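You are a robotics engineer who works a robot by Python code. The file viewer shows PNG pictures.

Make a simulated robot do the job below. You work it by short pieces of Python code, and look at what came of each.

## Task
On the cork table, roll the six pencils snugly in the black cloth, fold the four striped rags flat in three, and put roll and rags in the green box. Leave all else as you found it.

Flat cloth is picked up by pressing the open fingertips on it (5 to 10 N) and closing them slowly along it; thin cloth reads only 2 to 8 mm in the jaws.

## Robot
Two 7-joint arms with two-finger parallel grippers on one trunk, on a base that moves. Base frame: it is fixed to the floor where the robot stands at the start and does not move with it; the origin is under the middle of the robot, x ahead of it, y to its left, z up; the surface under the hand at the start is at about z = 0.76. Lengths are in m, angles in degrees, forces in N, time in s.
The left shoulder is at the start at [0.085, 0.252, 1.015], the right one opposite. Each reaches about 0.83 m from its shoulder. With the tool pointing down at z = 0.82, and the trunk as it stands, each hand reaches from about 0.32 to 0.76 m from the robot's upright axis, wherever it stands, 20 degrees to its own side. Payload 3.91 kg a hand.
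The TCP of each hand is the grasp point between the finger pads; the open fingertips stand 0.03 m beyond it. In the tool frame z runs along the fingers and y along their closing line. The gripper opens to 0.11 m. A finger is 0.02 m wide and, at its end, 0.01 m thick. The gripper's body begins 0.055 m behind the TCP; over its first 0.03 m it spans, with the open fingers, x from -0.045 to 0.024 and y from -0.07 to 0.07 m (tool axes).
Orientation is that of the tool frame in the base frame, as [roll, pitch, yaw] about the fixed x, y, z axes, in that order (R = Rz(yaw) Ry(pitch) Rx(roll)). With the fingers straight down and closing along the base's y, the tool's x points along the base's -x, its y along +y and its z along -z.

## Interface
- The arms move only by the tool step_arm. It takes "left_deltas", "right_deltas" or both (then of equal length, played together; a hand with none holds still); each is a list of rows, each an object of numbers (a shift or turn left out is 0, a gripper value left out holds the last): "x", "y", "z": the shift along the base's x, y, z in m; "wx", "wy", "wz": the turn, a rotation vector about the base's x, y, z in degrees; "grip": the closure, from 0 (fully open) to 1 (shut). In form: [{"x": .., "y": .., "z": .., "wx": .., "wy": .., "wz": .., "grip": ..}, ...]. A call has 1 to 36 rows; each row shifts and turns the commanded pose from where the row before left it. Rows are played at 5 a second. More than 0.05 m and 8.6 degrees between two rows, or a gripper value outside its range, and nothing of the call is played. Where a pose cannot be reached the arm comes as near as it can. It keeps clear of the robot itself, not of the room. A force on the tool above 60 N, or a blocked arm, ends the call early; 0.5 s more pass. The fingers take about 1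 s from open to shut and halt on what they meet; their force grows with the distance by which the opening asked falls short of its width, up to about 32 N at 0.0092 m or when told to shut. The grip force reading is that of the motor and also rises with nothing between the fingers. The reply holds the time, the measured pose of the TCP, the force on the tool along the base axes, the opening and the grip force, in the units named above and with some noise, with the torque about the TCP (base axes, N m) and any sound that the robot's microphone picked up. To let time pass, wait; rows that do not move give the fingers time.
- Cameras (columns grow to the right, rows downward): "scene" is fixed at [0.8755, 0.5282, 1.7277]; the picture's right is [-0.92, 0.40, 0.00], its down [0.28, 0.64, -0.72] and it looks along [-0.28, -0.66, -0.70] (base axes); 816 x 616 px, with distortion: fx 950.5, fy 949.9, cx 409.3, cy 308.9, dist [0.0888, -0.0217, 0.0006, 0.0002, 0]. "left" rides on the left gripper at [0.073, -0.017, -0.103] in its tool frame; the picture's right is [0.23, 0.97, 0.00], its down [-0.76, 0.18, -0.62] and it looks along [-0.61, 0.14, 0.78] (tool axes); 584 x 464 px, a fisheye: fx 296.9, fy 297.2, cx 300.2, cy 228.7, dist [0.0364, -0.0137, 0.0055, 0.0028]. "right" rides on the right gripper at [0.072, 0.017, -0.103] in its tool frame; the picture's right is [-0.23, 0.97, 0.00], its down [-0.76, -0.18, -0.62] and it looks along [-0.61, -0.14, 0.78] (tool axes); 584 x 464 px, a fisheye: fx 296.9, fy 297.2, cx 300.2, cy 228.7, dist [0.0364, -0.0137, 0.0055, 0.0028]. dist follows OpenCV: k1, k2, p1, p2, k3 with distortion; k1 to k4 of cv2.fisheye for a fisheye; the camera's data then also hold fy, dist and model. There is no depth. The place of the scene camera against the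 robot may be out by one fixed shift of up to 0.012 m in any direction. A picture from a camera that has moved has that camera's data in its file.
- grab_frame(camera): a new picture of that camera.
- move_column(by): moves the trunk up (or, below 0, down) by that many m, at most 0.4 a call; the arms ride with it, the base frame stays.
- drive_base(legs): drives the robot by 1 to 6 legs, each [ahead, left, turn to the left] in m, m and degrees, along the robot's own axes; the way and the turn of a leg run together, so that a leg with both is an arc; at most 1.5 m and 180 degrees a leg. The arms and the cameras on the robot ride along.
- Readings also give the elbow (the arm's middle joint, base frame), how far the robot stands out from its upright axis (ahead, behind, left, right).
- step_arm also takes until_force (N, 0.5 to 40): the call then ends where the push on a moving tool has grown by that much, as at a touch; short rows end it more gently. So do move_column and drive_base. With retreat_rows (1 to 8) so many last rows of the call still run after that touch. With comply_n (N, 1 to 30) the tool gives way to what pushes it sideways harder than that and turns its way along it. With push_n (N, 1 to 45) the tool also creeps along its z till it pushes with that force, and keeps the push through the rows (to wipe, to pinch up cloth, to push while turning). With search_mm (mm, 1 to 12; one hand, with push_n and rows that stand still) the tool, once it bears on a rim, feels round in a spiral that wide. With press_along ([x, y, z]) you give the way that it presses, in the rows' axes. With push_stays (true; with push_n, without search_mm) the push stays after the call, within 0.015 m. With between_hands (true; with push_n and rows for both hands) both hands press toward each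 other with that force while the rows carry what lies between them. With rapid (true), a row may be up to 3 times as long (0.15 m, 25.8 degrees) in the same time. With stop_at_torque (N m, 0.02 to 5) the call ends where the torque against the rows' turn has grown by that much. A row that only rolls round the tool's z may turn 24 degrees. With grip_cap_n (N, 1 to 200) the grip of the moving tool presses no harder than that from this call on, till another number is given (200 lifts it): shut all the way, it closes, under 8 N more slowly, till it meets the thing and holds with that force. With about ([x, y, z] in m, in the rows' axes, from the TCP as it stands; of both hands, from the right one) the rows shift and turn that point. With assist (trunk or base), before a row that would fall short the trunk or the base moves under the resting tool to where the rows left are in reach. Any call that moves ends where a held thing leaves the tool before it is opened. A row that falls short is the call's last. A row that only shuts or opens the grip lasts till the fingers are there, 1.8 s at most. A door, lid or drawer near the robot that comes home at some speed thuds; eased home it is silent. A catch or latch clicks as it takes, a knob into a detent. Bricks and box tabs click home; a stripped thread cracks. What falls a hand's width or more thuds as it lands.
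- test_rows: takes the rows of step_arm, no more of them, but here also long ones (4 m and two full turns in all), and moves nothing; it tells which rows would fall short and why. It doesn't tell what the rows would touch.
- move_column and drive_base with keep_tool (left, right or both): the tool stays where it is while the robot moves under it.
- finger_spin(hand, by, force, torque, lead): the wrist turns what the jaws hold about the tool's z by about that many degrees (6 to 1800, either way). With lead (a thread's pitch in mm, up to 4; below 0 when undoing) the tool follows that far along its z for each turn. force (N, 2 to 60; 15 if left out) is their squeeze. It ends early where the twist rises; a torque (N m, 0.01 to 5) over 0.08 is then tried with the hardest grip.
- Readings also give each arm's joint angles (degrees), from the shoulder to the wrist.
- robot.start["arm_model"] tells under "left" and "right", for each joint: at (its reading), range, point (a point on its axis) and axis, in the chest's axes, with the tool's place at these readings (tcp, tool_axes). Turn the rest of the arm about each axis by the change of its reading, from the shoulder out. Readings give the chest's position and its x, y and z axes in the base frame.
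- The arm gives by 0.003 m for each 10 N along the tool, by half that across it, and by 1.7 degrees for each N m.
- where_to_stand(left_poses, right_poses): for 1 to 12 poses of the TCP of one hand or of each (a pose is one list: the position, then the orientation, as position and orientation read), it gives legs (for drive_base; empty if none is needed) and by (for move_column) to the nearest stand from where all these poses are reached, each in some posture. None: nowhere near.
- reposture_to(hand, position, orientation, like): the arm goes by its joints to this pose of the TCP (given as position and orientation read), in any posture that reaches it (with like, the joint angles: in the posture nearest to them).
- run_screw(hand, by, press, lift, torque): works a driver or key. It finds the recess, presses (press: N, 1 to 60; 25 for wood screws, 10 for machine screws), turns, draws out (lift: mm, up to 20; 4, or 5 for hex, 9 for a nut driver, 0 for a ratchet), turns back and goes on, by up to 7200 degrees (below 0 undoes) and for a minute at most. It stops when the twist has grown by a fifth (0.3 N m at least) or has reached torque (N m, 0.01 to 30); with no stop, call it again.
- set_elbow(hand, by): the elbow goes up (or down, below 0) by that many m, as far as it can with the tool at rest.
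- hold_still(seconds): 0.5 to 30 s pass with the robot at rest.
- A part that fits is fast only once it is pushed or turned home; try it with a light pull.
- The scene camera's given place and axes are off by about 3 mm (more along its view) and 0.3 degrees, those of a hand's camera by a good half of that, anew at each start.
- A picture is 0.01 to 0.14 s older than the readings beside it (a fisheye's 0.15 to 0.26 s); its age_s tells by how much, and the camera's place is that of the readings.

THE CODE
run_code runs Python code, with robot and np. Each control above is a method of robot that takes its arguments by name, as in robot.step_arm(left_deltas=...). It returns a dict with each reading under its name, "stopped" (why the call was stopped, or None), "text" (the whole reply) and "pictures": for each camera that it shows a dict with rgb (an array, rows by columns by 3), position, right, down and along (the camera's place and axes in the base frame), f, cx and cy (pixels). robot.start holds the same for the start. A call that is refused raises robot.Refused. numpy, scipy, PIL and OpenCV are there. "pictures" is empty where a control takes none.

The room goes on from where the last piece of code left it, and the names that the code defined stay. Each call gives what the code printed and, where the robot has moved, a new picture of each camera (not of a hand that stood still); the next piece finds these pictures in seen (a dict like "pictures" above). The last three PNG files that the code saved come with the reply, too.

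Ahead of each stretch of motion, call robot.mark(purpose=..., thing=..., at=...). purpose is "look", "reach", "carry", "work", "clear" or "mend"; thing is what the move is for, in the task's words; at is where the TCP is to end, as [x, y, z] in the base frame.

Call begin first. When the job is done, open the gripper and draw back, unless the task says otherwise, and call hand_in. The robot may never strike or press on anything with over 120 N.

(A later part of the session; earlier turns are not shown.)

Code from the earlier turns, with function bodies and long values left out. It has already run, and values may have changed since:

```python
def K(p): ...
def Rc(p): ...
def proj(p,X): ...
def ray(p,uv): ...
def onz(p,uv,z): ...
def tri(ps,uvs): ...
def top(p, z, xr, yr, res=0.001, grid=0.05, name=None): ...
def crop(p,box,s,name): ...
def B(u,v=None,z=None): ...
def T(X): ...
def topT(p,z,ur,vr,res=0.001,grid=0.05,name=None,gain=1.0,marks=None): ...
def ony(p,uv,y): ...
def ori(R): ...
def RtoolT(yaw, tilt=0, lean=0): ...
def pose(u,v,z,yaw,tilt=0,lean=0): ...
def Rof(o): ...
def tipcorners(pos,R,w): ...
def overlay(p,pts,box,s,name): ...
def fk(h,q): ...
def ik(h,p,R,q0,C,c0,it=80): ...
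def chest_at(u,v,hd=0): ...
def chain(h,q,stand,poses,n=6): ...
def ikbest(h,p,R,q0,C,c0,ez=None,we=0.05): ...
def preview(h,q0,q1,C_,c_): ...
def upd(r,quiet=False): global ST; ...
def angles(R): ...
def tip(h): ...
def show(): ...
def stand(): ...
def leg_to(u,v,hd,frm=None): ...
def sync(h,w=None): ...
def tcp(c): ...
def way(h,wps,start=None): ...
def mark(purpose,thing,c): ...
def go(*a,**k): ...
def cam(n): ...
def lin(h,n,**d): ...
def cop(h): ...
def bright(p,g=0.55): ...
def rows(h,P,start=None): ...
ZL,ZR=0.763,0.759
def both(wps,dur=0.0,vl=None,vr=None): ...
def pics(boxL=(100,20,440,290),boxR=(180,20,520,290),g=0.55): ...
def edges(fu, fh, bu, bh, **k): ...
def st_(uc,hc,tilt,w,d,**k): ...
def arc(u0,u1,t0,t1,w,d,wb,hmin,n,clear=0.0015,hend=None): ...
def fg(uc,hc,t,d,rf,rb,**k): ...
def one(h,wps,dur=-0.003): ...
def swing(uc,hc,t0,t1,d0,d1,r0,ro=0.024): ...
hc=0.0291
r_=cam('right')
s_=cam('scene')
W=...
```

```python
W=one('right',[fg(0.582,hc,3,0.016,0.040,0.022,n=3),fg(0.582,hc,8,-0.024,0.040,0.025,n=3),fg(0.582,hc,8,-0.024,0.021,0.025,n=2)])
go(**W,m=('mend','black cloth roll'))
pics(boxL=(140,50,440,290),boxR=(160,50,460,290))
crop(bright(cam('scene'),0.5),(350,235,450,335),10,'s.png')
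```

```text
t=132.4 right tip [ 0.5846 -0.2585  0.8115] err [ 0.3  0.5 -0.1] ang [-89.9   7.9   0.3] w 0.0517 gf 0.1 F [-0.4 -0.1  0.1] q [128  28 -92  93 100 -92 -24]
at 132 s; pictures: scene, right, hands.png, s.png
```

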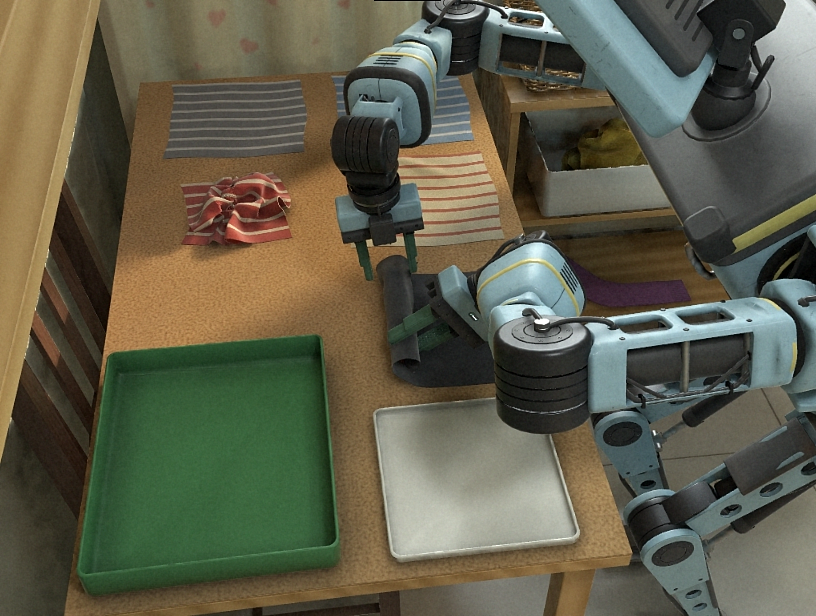

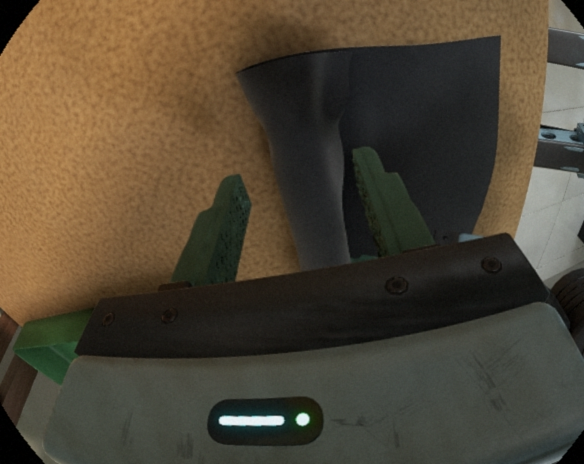

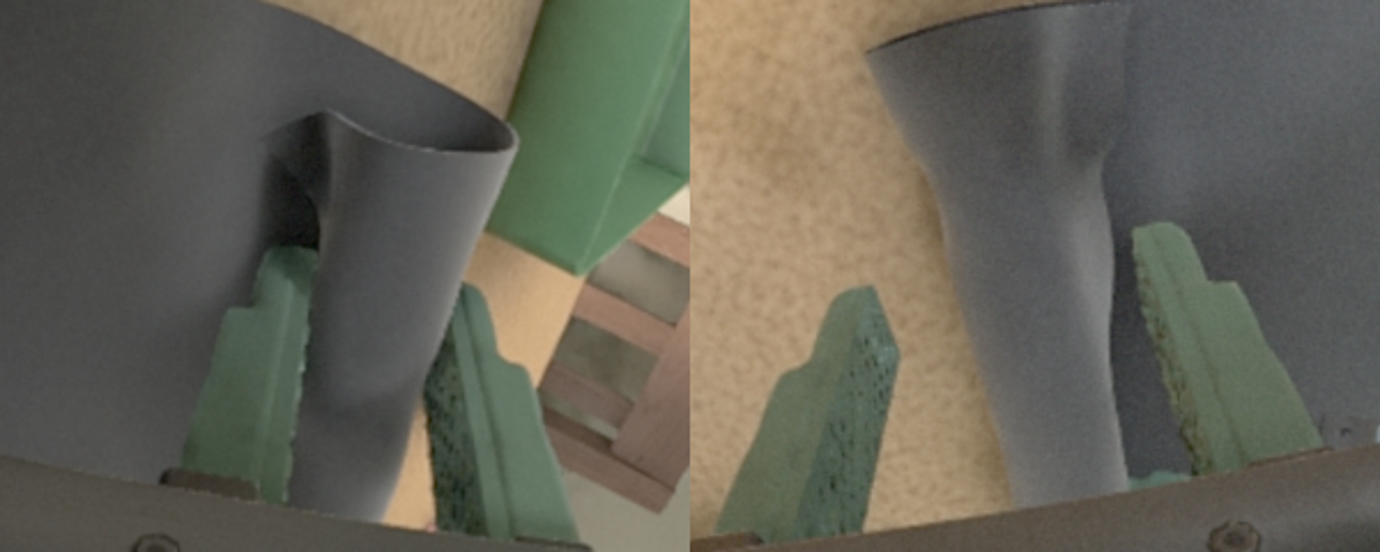

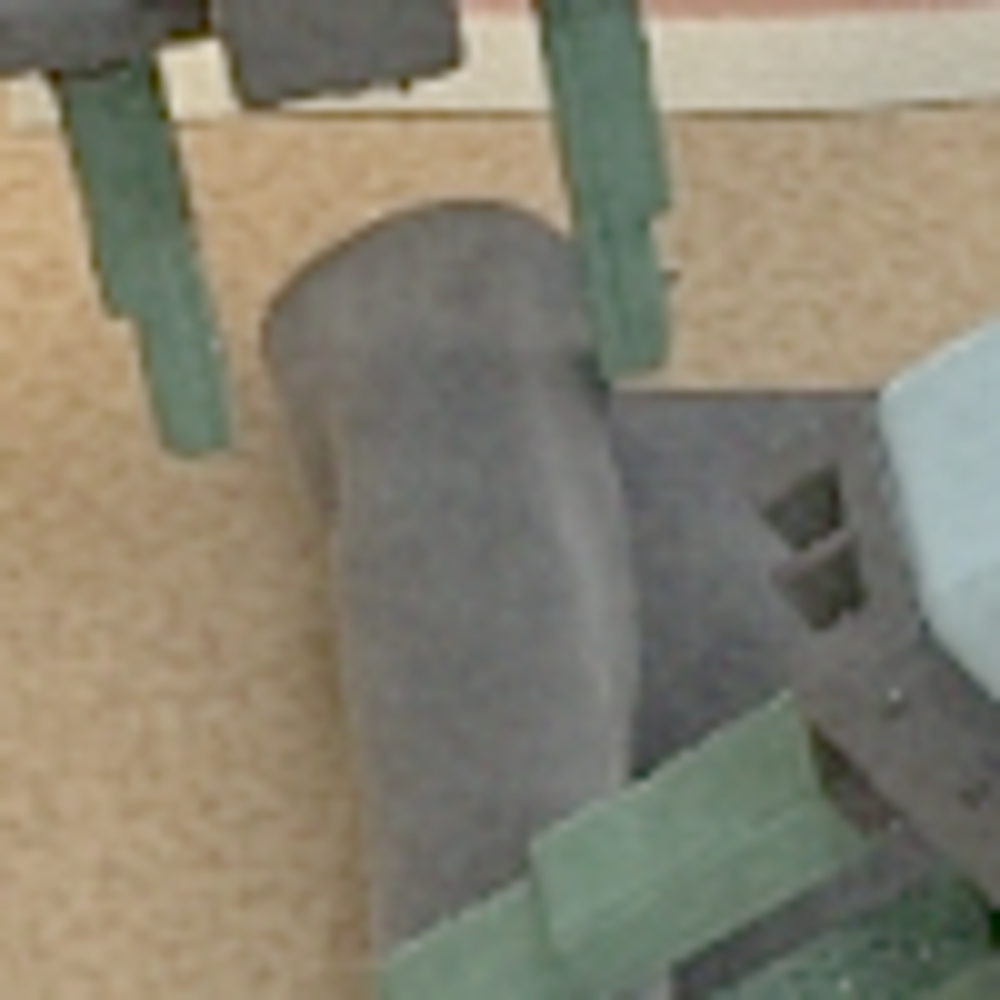

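```python
topT(cam('right'),ZR+0.03,(0.50,0.64),(-0.34,-0.16),0.0002,grid=0.01,name='t1.png',gain=2.0)
```

```text
at 132 s; pictures: t1.png
```

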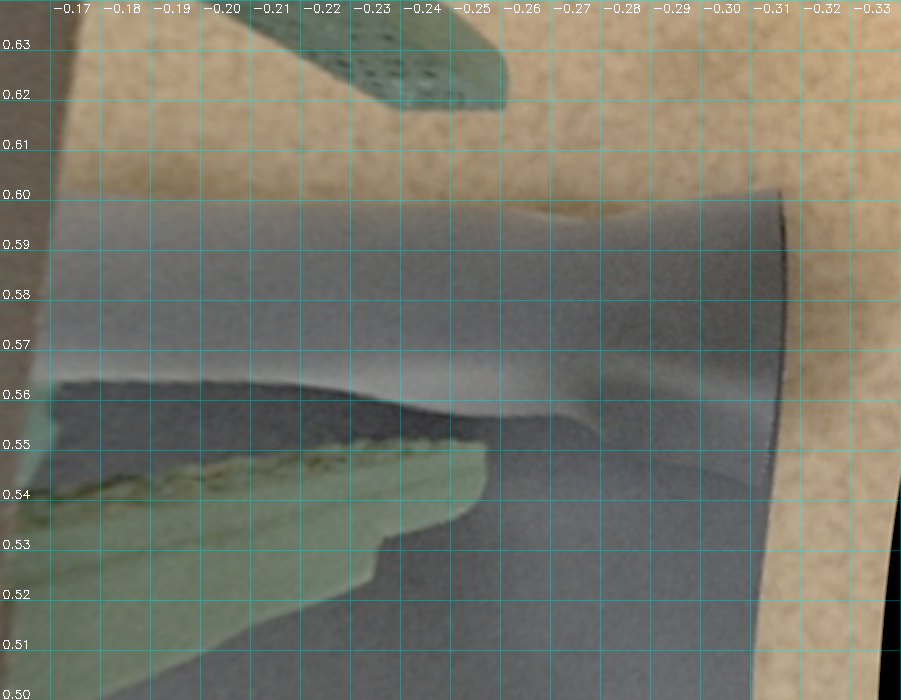

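```python
VR=-0.264
W=one('right',[fg(0.584,hc,6,-0.015,0.018,0.024,v=VR,n=2),fg(0.584,hc,4,0.016,0.019,0.024,n=6),fg(0.583,hc,4,0.016,0.0135,0.0135,n=3),dict(n=1)])
go(**W,m=('work','black cloth roll'),grip_cap_n=8)
pics(boxL=(140,50,440,290),boxR=(160,50,460,290))
crop(bright(cam('scene'),0.5),(350,235,470,395),7,'s.png')
```

```text
t=135.4 right tip [ 0.5792 -0.2634  0.7722] err [0.3 0.6 0. ] ang [-89.9   3.7  -0.1] w 0.0307 gf 7.7 F [ 0.7 -0.6 -0.2] q [126  30 -95  98  94 -86 -21]
at 135 s; pictures: scene, right, hands.png, s.png
```

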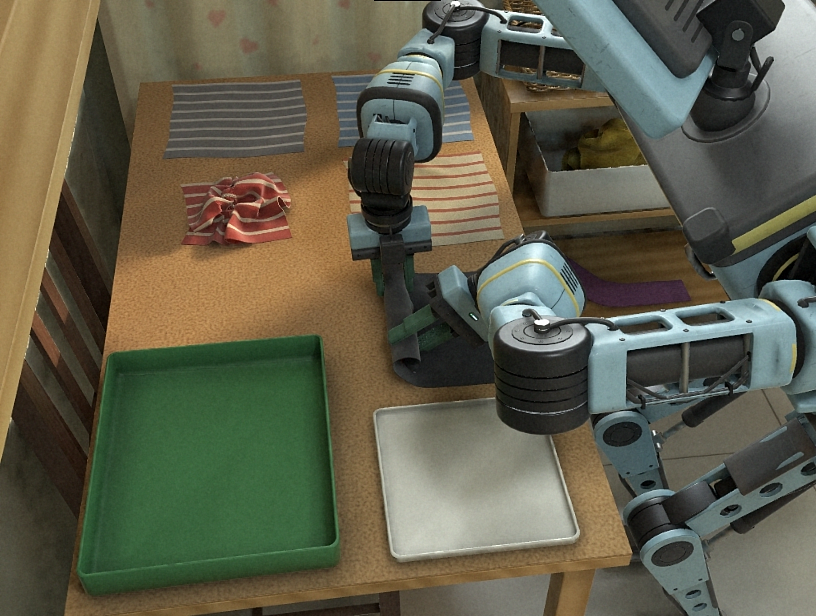

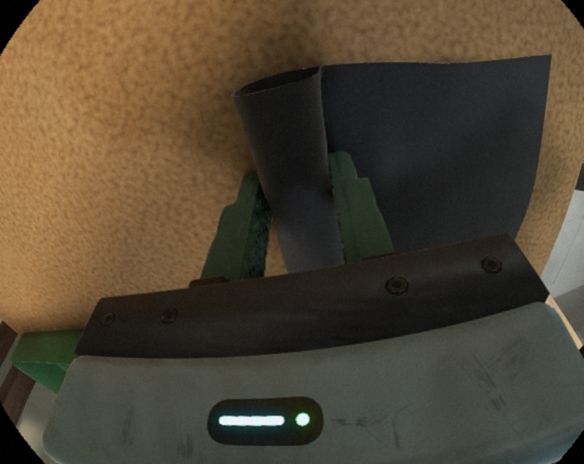

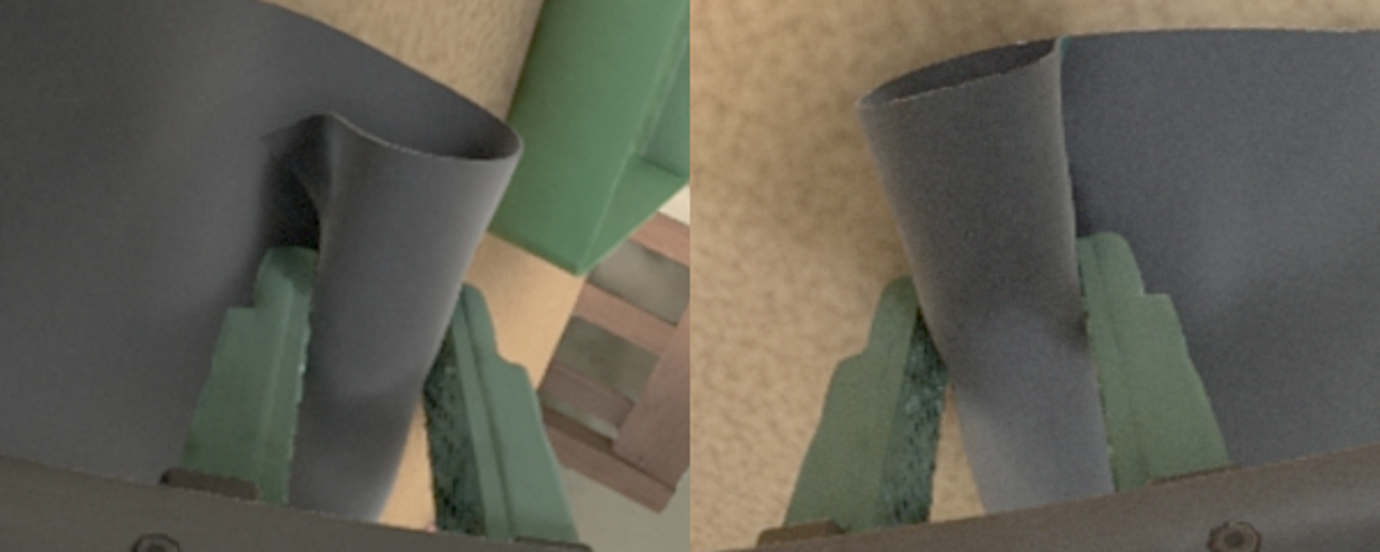

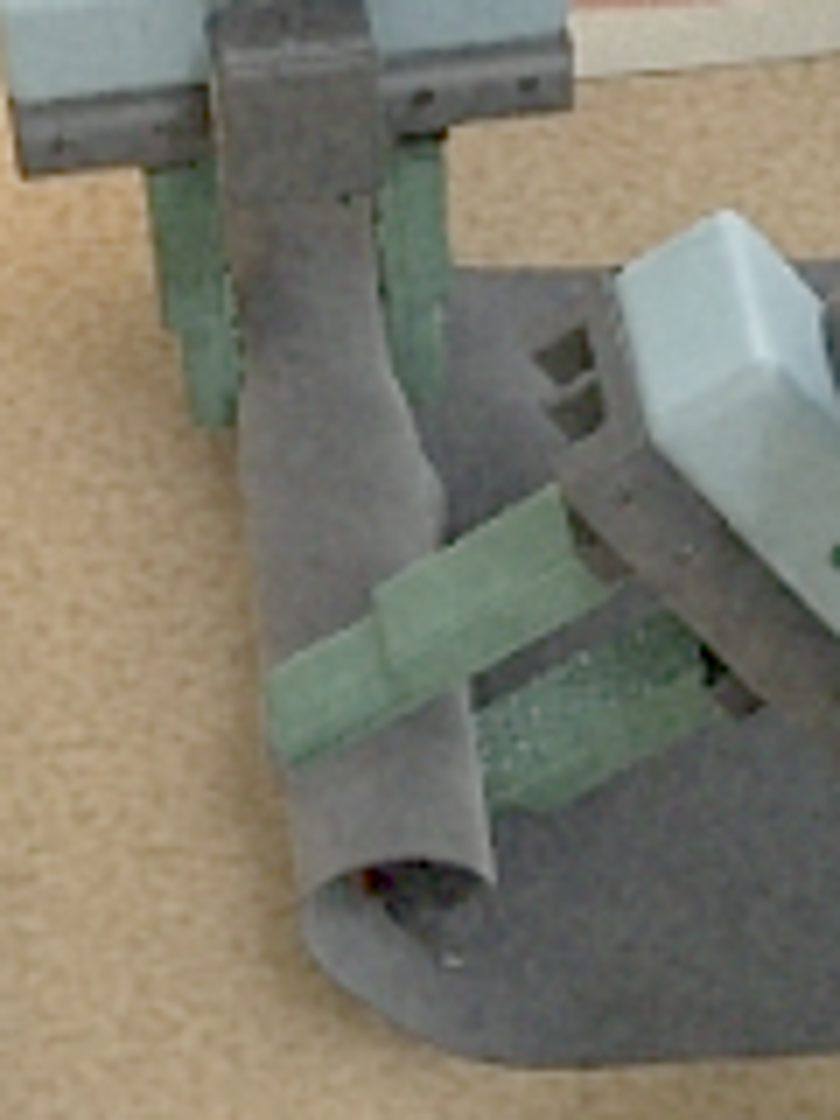

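```python
Lw=[fg(0.582,hc,-55,0.0135,0.015,0.021,n=2),fg(0.582,hc,-45,0.0,0.019,0.024,n=3),fg(0.582,0.024,-20,-0.006,0.025,0.024,n=4),fg(0.582,0.019,4,-0.004,0.022,0.024,n=4),fg(0.582,0.0178,4,0.016,0.021,0.023,n=4)]
Rw=[fg(0.583,hc,4,0.016,0.0135,0.0135,n=5),fg(0.583,0.023,4,0.016,0.0135,0.0135,n=4),fg(0.583,0.0178,4,0.016,0.0135,0.0135,n=4),dict(n=4)]
W={**one('left',Lw),**one('right',Rw)}
go(**W,test=True)
go(**W,m=('work','black cloth roll'))
pics(boxL=(140,50,440,290),boxR=(160,50,460,290))
crop(bright(cam('scene'),0.5),(350,235,470,395),7,'s.png')
```

```text
every row is in reach
 t=139.4 left tip [ 0.5814 -0.1427  0.7647] err [-0.4  0.3 -0.1] ang [89.9  3.4  0.1] w 0.0432 gf 0.0 F [-0.4 -0.6  0.7] q [123  12 -92  85  91 -88 -17]
 t=139.4 right tip [ 0.5785 -0.2638  0.7619] err [-0.3  0.2  1. ] ang [-89.9   3.8  -0.1] w 0.0286 gf 6.7 F [-0.4 -0.   1.1] q [125  30 -96  98  93 -86 -21]
at 140 s; pictures: scene, right, left, hands.png, s.png
```

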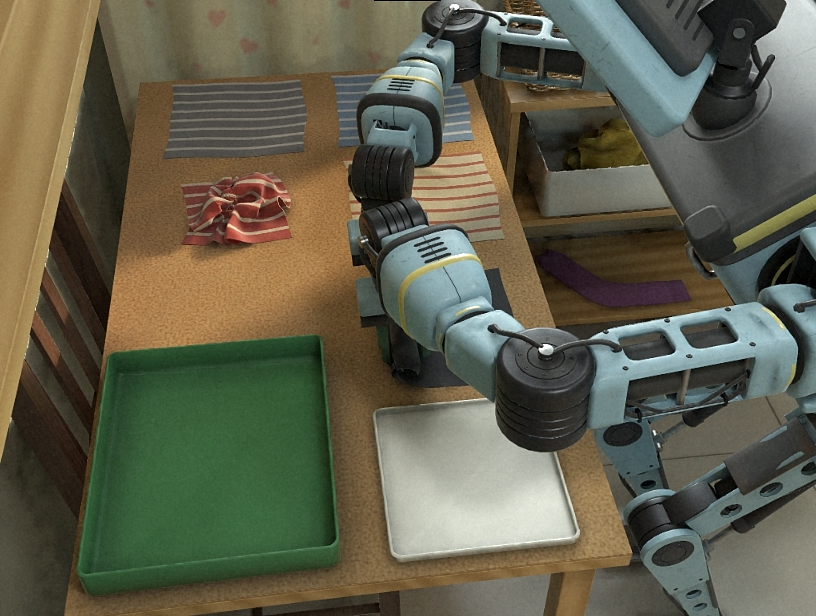

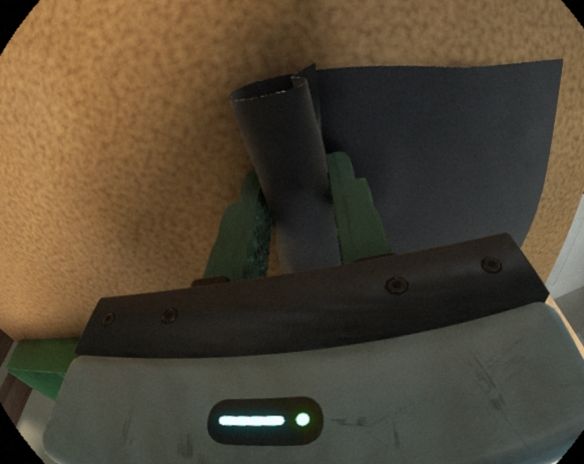

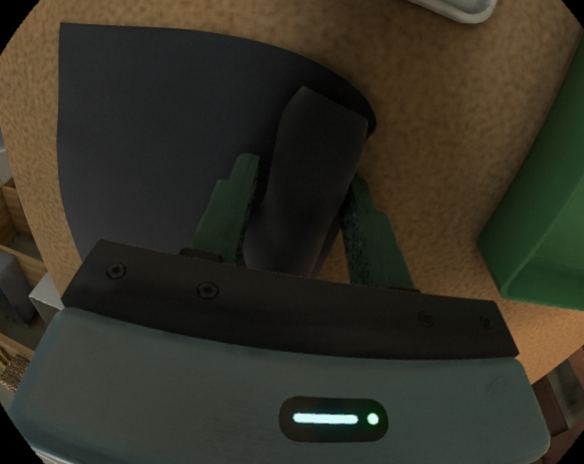

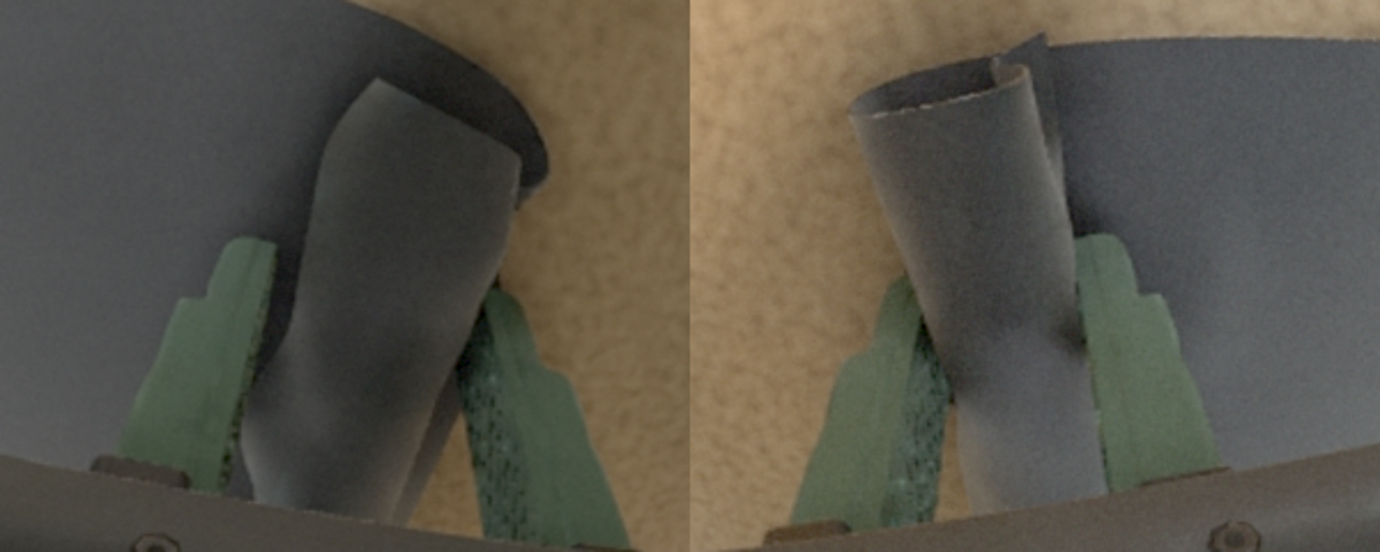

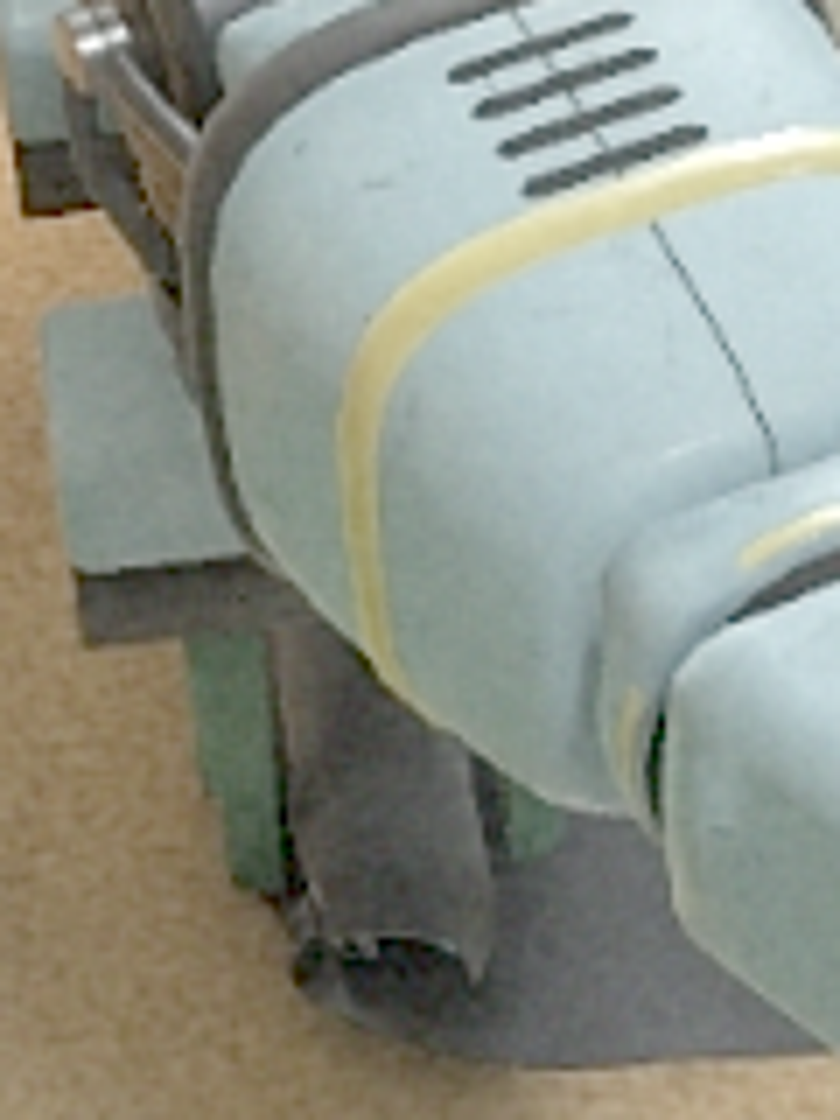

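```python
Lw=[fg(0.584,0.022,4,0.014,0.021,0.027,n=2),fg(0.592,0.026,4,0.014,0.021,0.027,n=3)]
Rw=[fg(0.585,0.022,4,0.016,0.0135,0.0135,n=2),fg(0.593,0.026,4,0.016,0.0135,0.0135,n=3)]
go(**one('left',Lw),**one('right',Rw),m=('work','black cloth roll'))
pics(boxL=(140,50,440,290),boxR=(160,50,460,290))
crop(bright(cam('scene'),0.5),(360,320,450,395),11,'s.png')
```

```text
t=141.3 left tip [ 0.5937 -0.1427  0.7748] err [-0.3  0.3 -0.1] ang [89.9  3.4  0.1] w 0.0481 gf 0.0 F [-0.5  0.1 -0.2] q [123  11 -92  82  92 -89 -19]
 t=141.3 right tip [ 0.5888 -0.2639  0.7694] err [-0.1  0.1  0.3] ang [-89.9   3.8  -0.2] w 0.0286 gf 6.6 F [-0.1  0.2 -0.1] q [126  29 -95  96  94 -86 -23]
at 142 s; pictures: scene, right, left, hands.png, s.png
```

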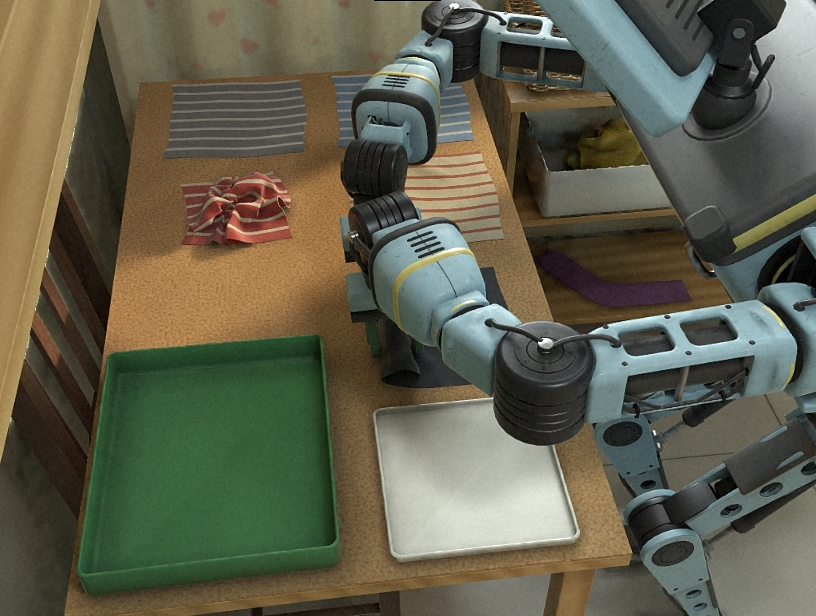

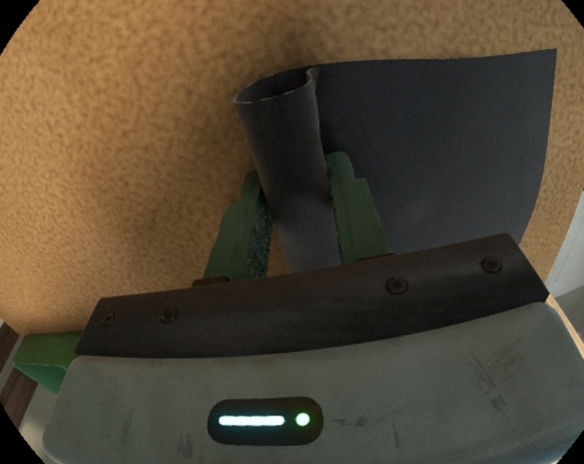

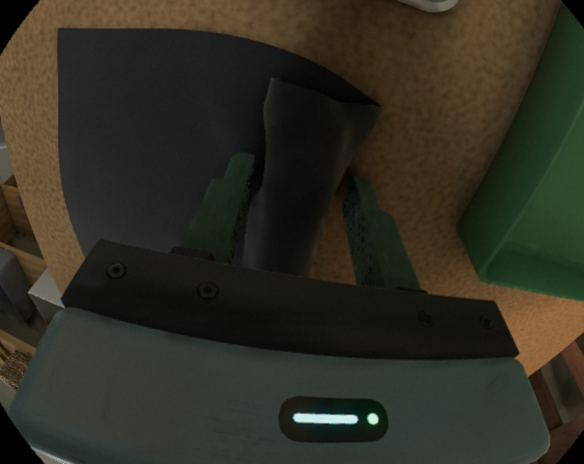

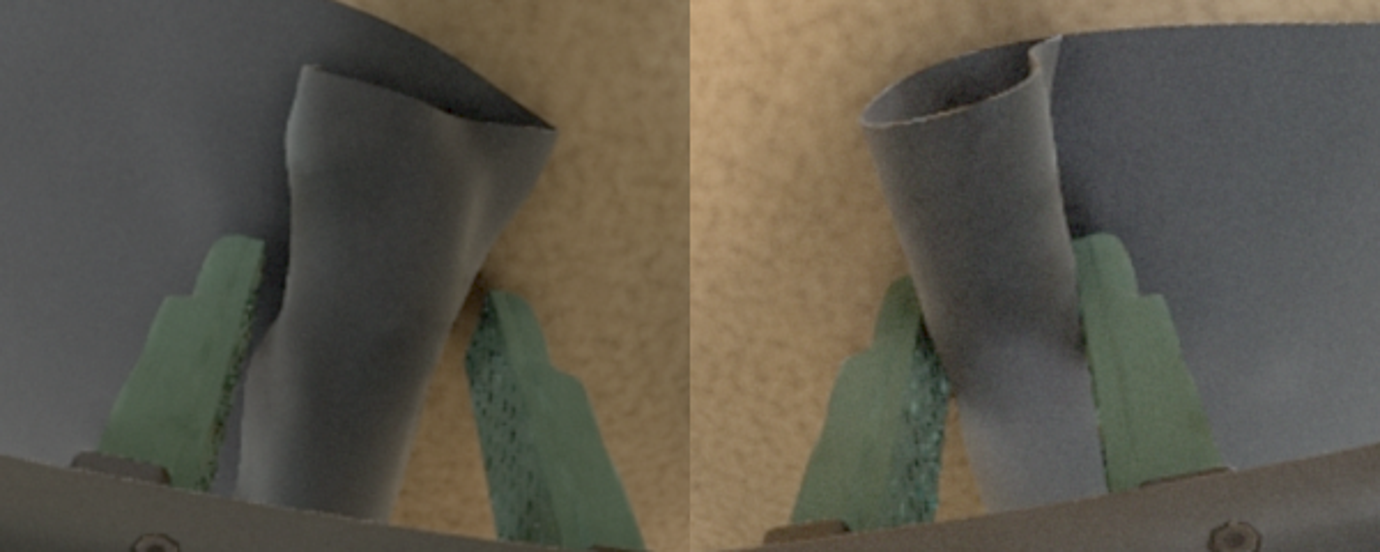

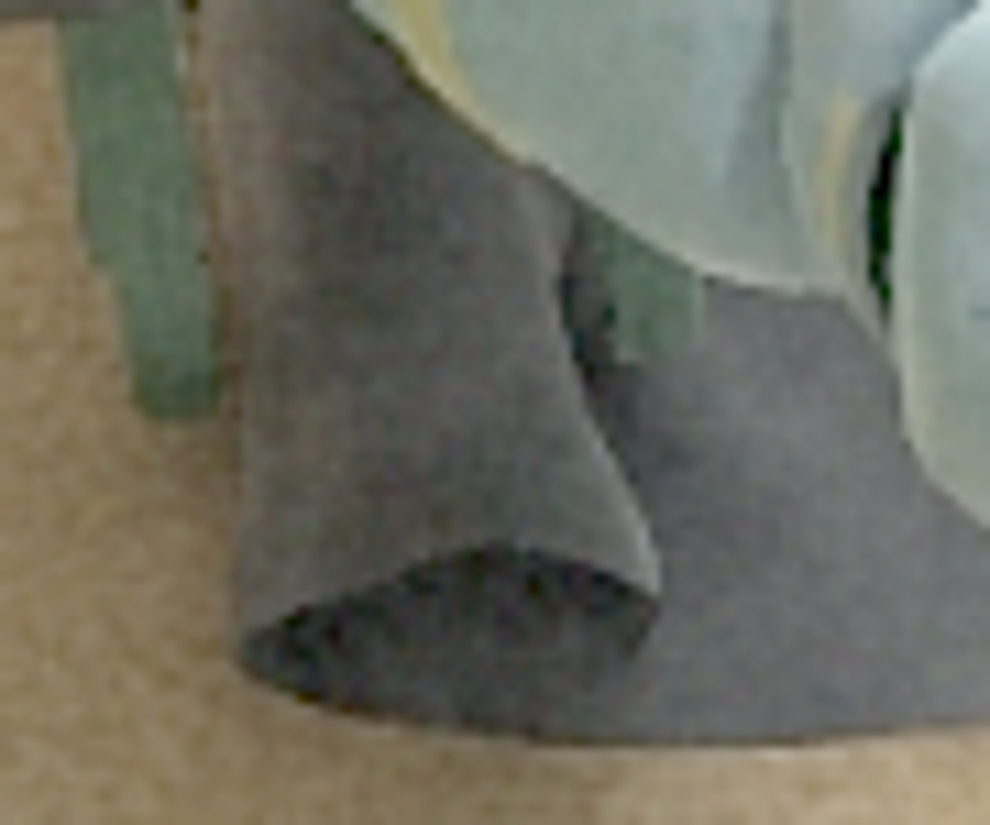

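```python
l=cam('left');s_=cam('scene')
def onv(p,uv,v):
    d=T(ray(p,uv)); o=T(p['position']); t=(v-o[1])/d[:,1]; return o+d*t[:,None]
pts=[(382,380),(397,372.5),(405.5,369.5),(413,371),(420,374.5),(400,386)]
for v in (-0.085,-0.092,-0.099):
    X=onv(s_,pts,v); print(v,(X-[0,0,ZL]).round(3)[:,[0,2]].tolist()); print('   ',proj(l,B(X)).round(0).tolist())
crop(bright(l,0.45),(220,40,400,280),5,'a.png')
```

```text
-0.085 [[0.624, 0.021], [0.604, 0.033], [0.592, 0.037], [0.583, 0.032], [0.573, 0.024], [0.6, 0.005]]
    [[401.0, 94.0], [360.0, 84.0], [331.0, 78.0], [304.0, 70.0], [282.0, 62.0], [344.0, 72.0]]
-0.092 [[0.623, 0.013], [0.603, 0.025], [0.592, 0.029], [0.582, 0.025], [0.572, 0.016], [0.599, -0.003]]
    [[391.0, 104.0], [350.0, 97.0], [323.0, 91.0], [299.0, 83.0], [278.0, 75.0], [338.0, 83.0]]
-0.099 [[0.623, 0.005], [0.602, 0.017], [0.591, 0.021], [0.581, 0.017], [0.571, 0.008], [0.598, -0.011]]
    [[381.0, 113.0], [342.0, 107.0], [317.0, 103.0], [294.0, 95.0], [275.0, 87.0], [331.0, 92.0]]
at 144 s; pictures: a.png
```

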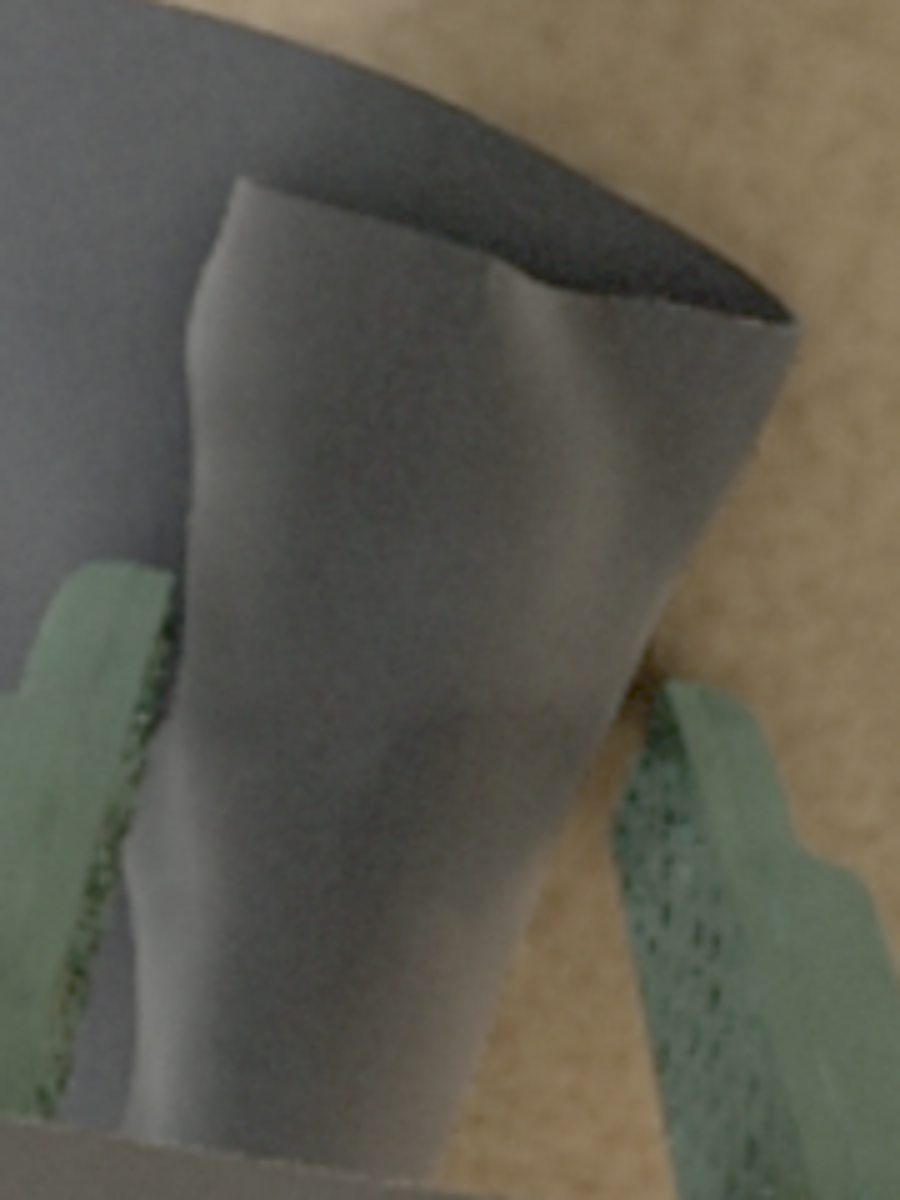

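```python
Lw=[fg(0.594,0.0178,3,0.0155,0.028,0.029,n=4),fg(0.596,0.0178,4,0.0155,0.018,0.018,n=3),fg(0.596,0.0178,4,0.0155,0.0125,0.0125,n=3),dict(n=1)]
Rw=[fg(0.596,0.022,4,0.016,0.0135,0.0135,n=4),fg(0.597,0.0195,4,0.016,0.0135,0.0135,n=3),fg(0.597,0.0195,4,0.016,0.012,0.012,n=3),dict(n=1)]
go(**one('left',Lw),**one('right',Rw),m=('work','black cloth roll'),grip_cap_n=10)
pics(boxL=(140,50,440,290),boxR=(160,50,460,290))
crop(bright(cam('scene'),0.5),(360,320,450,395),11,'s.png')
```

```text
STOPPED: stopped in row 1 (right hand): the held thing left the tool; the commanded pose is now the measured one
   ['stopped in row 1 (right hand): the held thing left the tool; the commanded pose is now the measured one']
 t=144.3 left tip [ 0.5938 -0.1428  0.7724] err [0. 0. 0.] ang [89.9  2.9  0. ] w 0.0530 gf 0.0 F [-0.7  0.   0. ] q [123  11 -92  83  91 -89 -19]
 t=144.3 right tip [ 0.5896 -0.2642  0.7686] err [0. 0. 0.] ang [-89.9   3.8  -0.1] w 0.0268 gf 0.3 F [-0.1 -0.1  0. ] q [125  29 -95  96  93 -86 -23]
at 145 s; pictures: scene, left, hands.png, s.png
```

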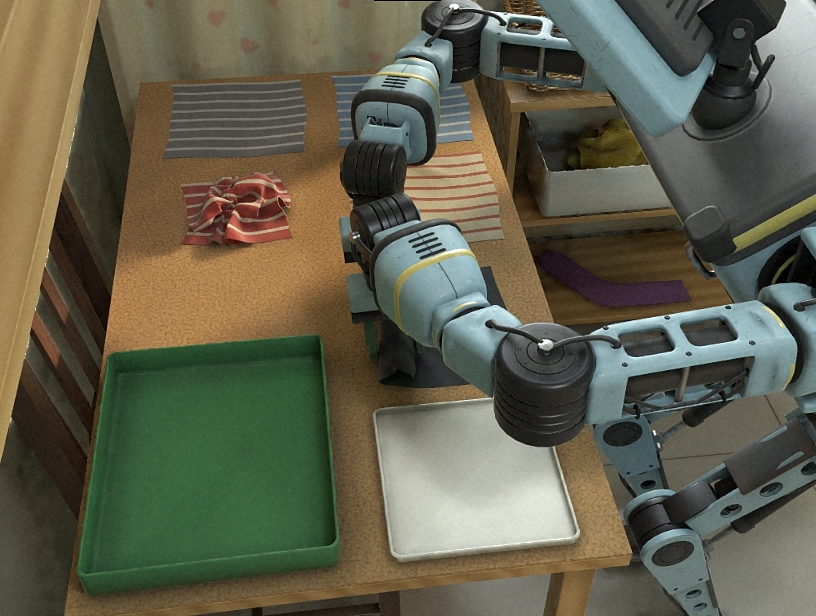

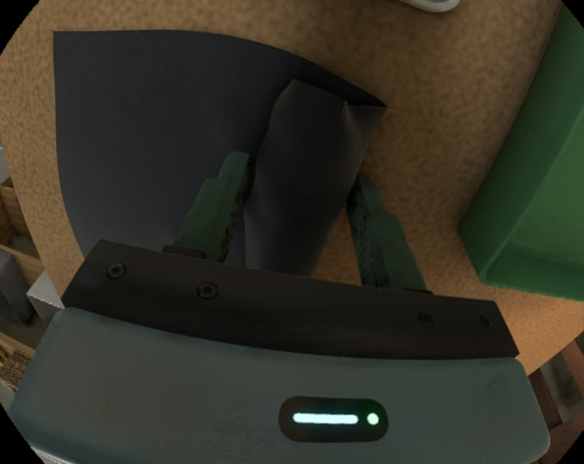

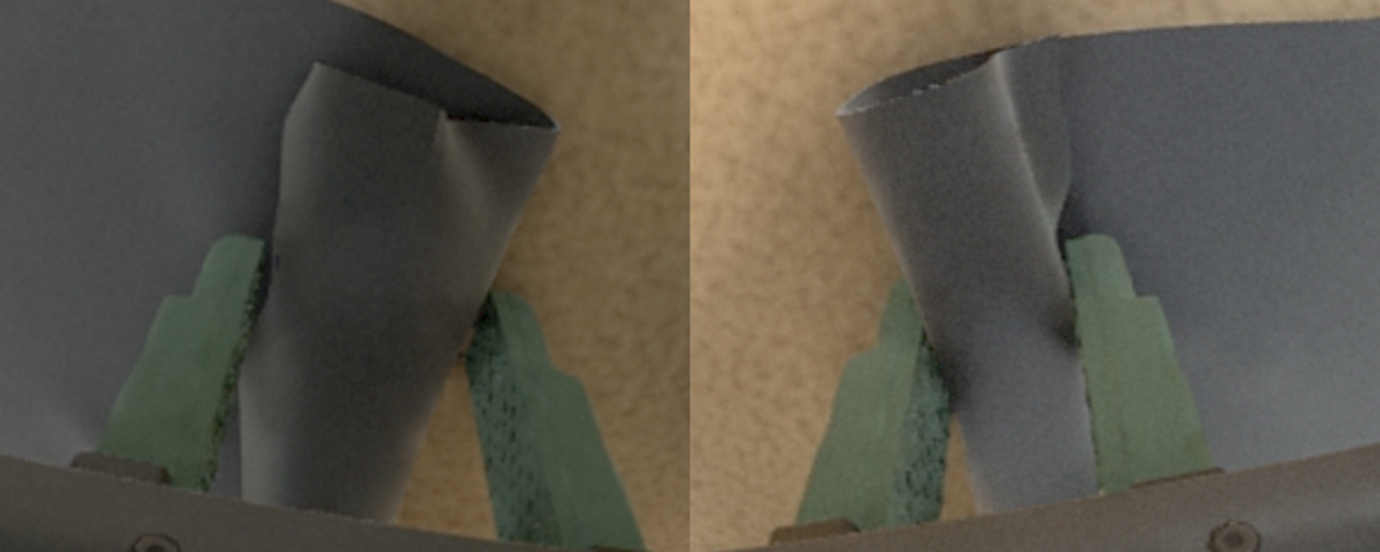

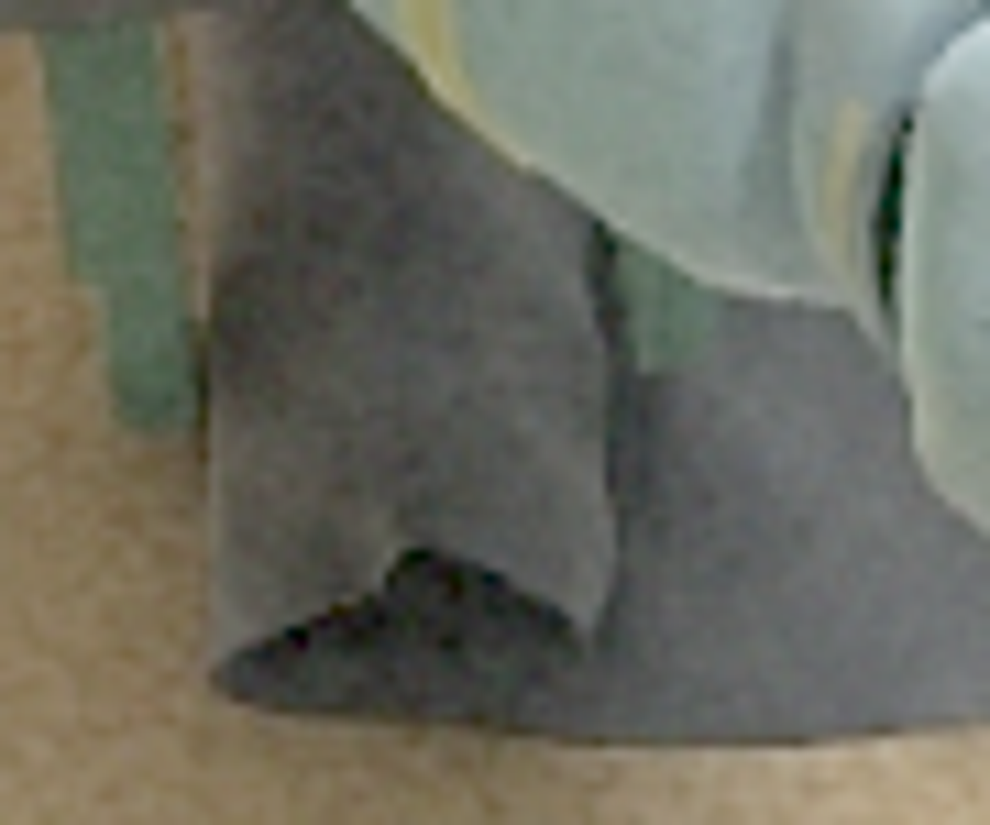

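```python
Lw=[fg(0.596,0.022,3,0.0155,0.031,0.030,n=2),fg(0.596,0.0172,2,0.0155,0.031,0.028,n=2),fg(0.598,0.0172,2,0.0155,0.022,0.018,n=3),fg(0.599,0.0172,2,0.0155,0.0125,0.0125,n=4),dict(n=1)]
Rw=[fg(0.594,0.025,3,0.0155,0.025,0.022,n=2),fg(0.595,0.0175,2,0.0155,0.026,0.022,n=2),fg(0.597,0.0175,2,0.0155,0.021,0.017,n=3),fg(0.598,0.0175,2,0.0155,0.0125,0.0125,n=4),dict(n=1)]
go(**one('left',Lw),**one('right',Rw),m=('mend','black cloth roll'),grip_cap_n=10)
pics(boxL=(140,50,440,290),boxR=(160,50,460,290))
crop(bright(cam('scene'),0.5),(360,320,450,395),11,'s.png')
```

```text
t=149.4 left tip [ 0.5975 -0.1423  0.7667] err [-1.   0.5  2. ] ang [89.9  1.6 -0.1] w 0.0291 gf 8.1 F [-0.8  0.8  2.5] q [123  11 -92  83  90 -88 -19]
 t=149.4 right tip [ 0.5939 -0.2642  0.7635] err [-0.5 -0.   2.5] ang [-89.8   2.1  -0. ] w 0.0294 gf 8.3 F [-1.7 -0.7  5.2] q [125  29 -96  96  91 -85 -23]
at 150 s; pictures: scene, right, left, hands.png, s.png
```

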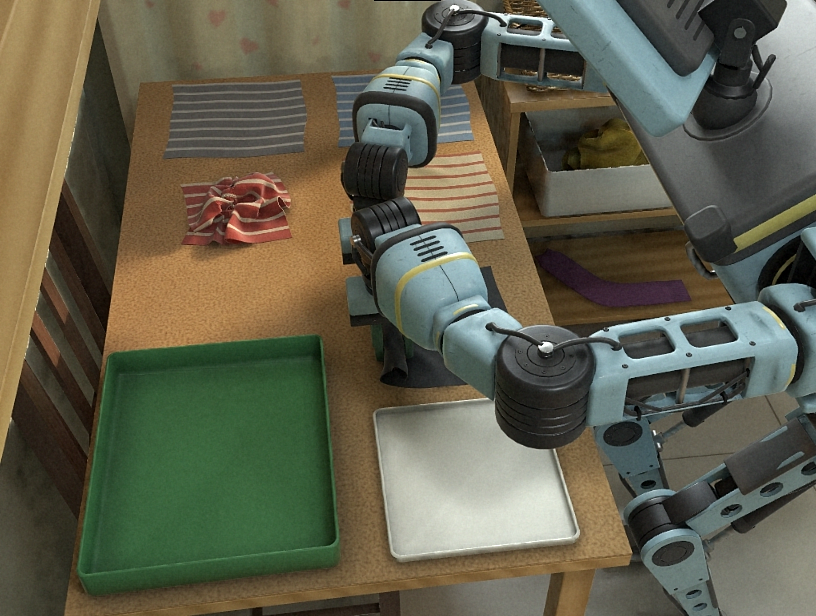

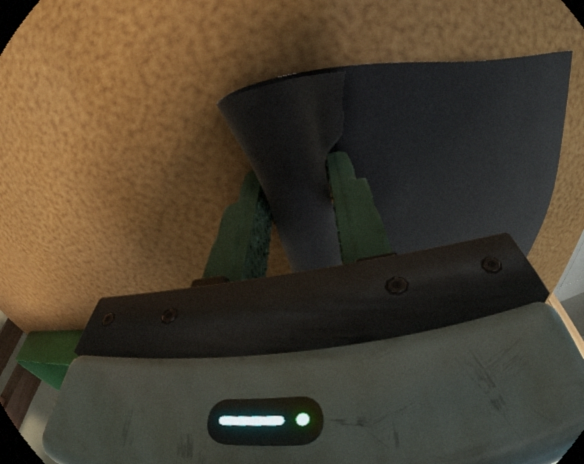

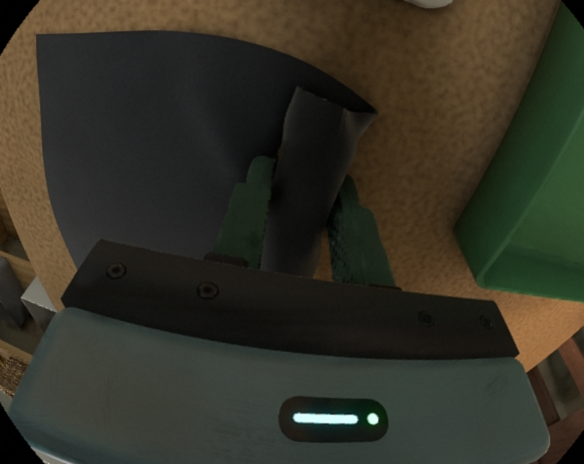

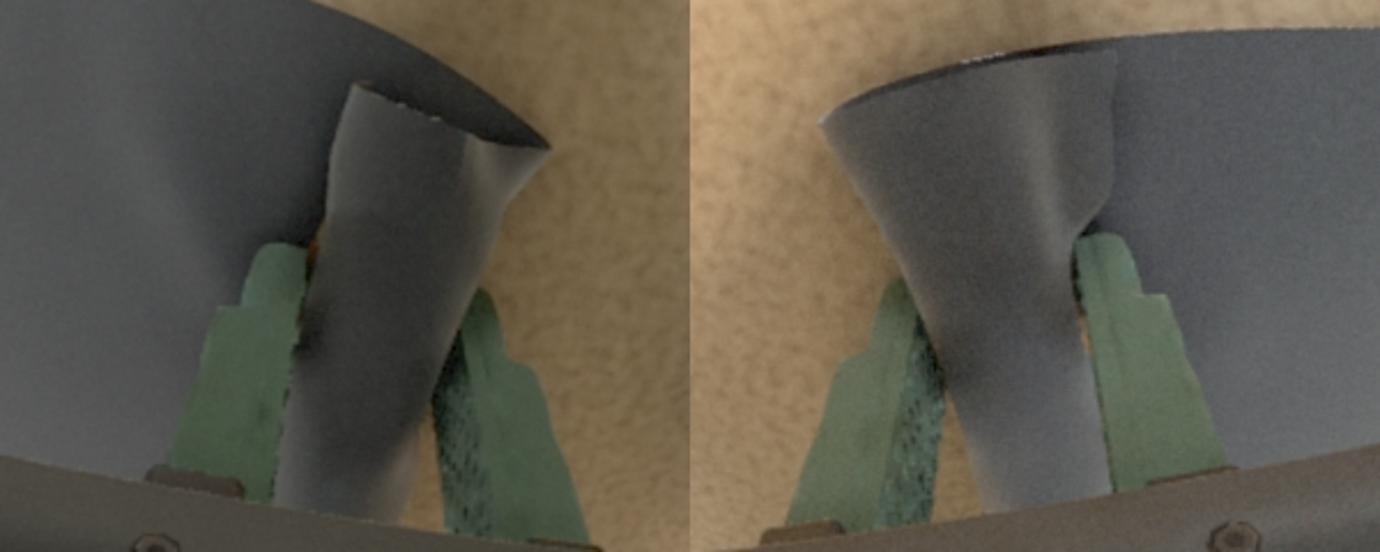

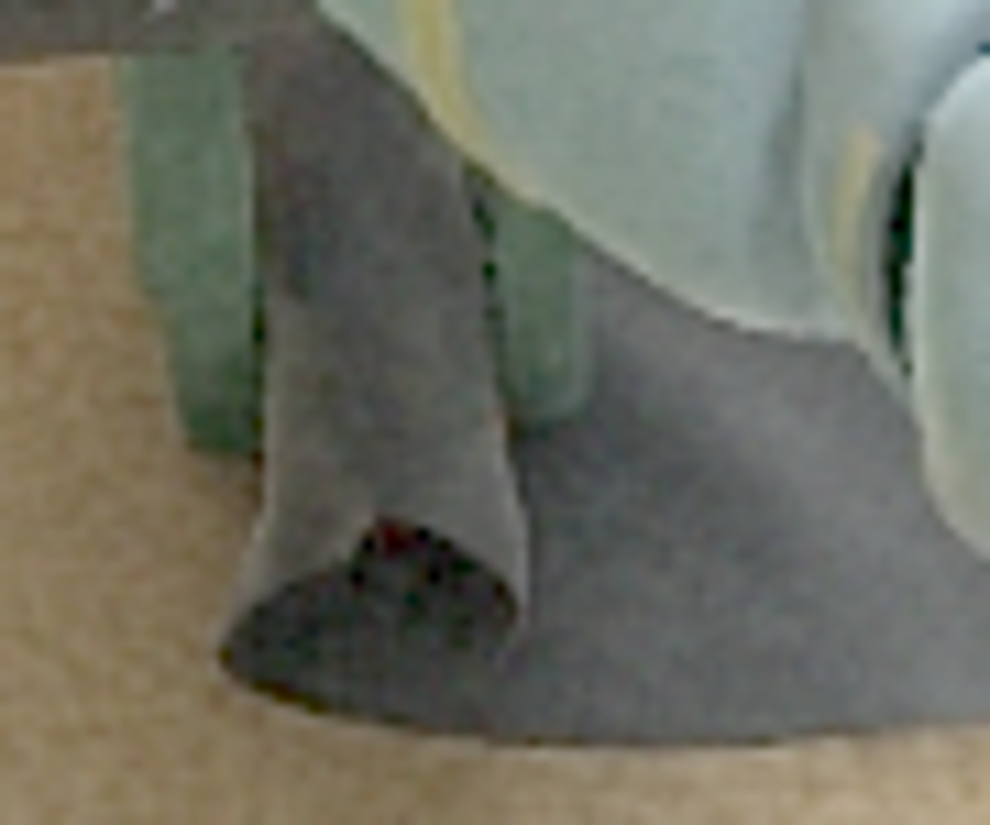

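```python
def avg(n,k=4):
    ps=[cam(n) for _ in range(k)]; p=dict(ps[0]); p['rgb']=np.mean([q['rgb'] for q in ps],0).astype(np.uint8); return p
l=avg('left');r_=avg('right')
crop(bright(l,0.45),(230,70,390,280),5.5,'a.png'); crop(bright(r_,0.45),(205,55,375,280),5.5,'b.png')
print('tail corners',T(onz(l,[(37,34)],ZL)).round(4),T(onz(r_,[(571,52)],ZR)).round(4))
for hh in (0.005,0.015,0.025): print(hh,T(onz(l,[(276,158)],ZL+hh)).round(3),T(onz(r_,[(331,196)],ZR+hh)).round(3))
```

```text
tail corners [[ 0.4378 -0.0807  0.763 ]] [[ 0.4261 -0.3142  0.759 ]]
0.005 [[ 0.583 -0.132  0.768]] [[ 0.581 -0.251  0.764]]
0.015 [[ 0.583 -0.127  0.778]] [[ 0.581 -0.257  0.774]]
0.025 [[ 0.583 -0.123  0.788]] [[ 0.581 -0.264  0.784]]
at 150 s; pictures: a.png, b.png
```

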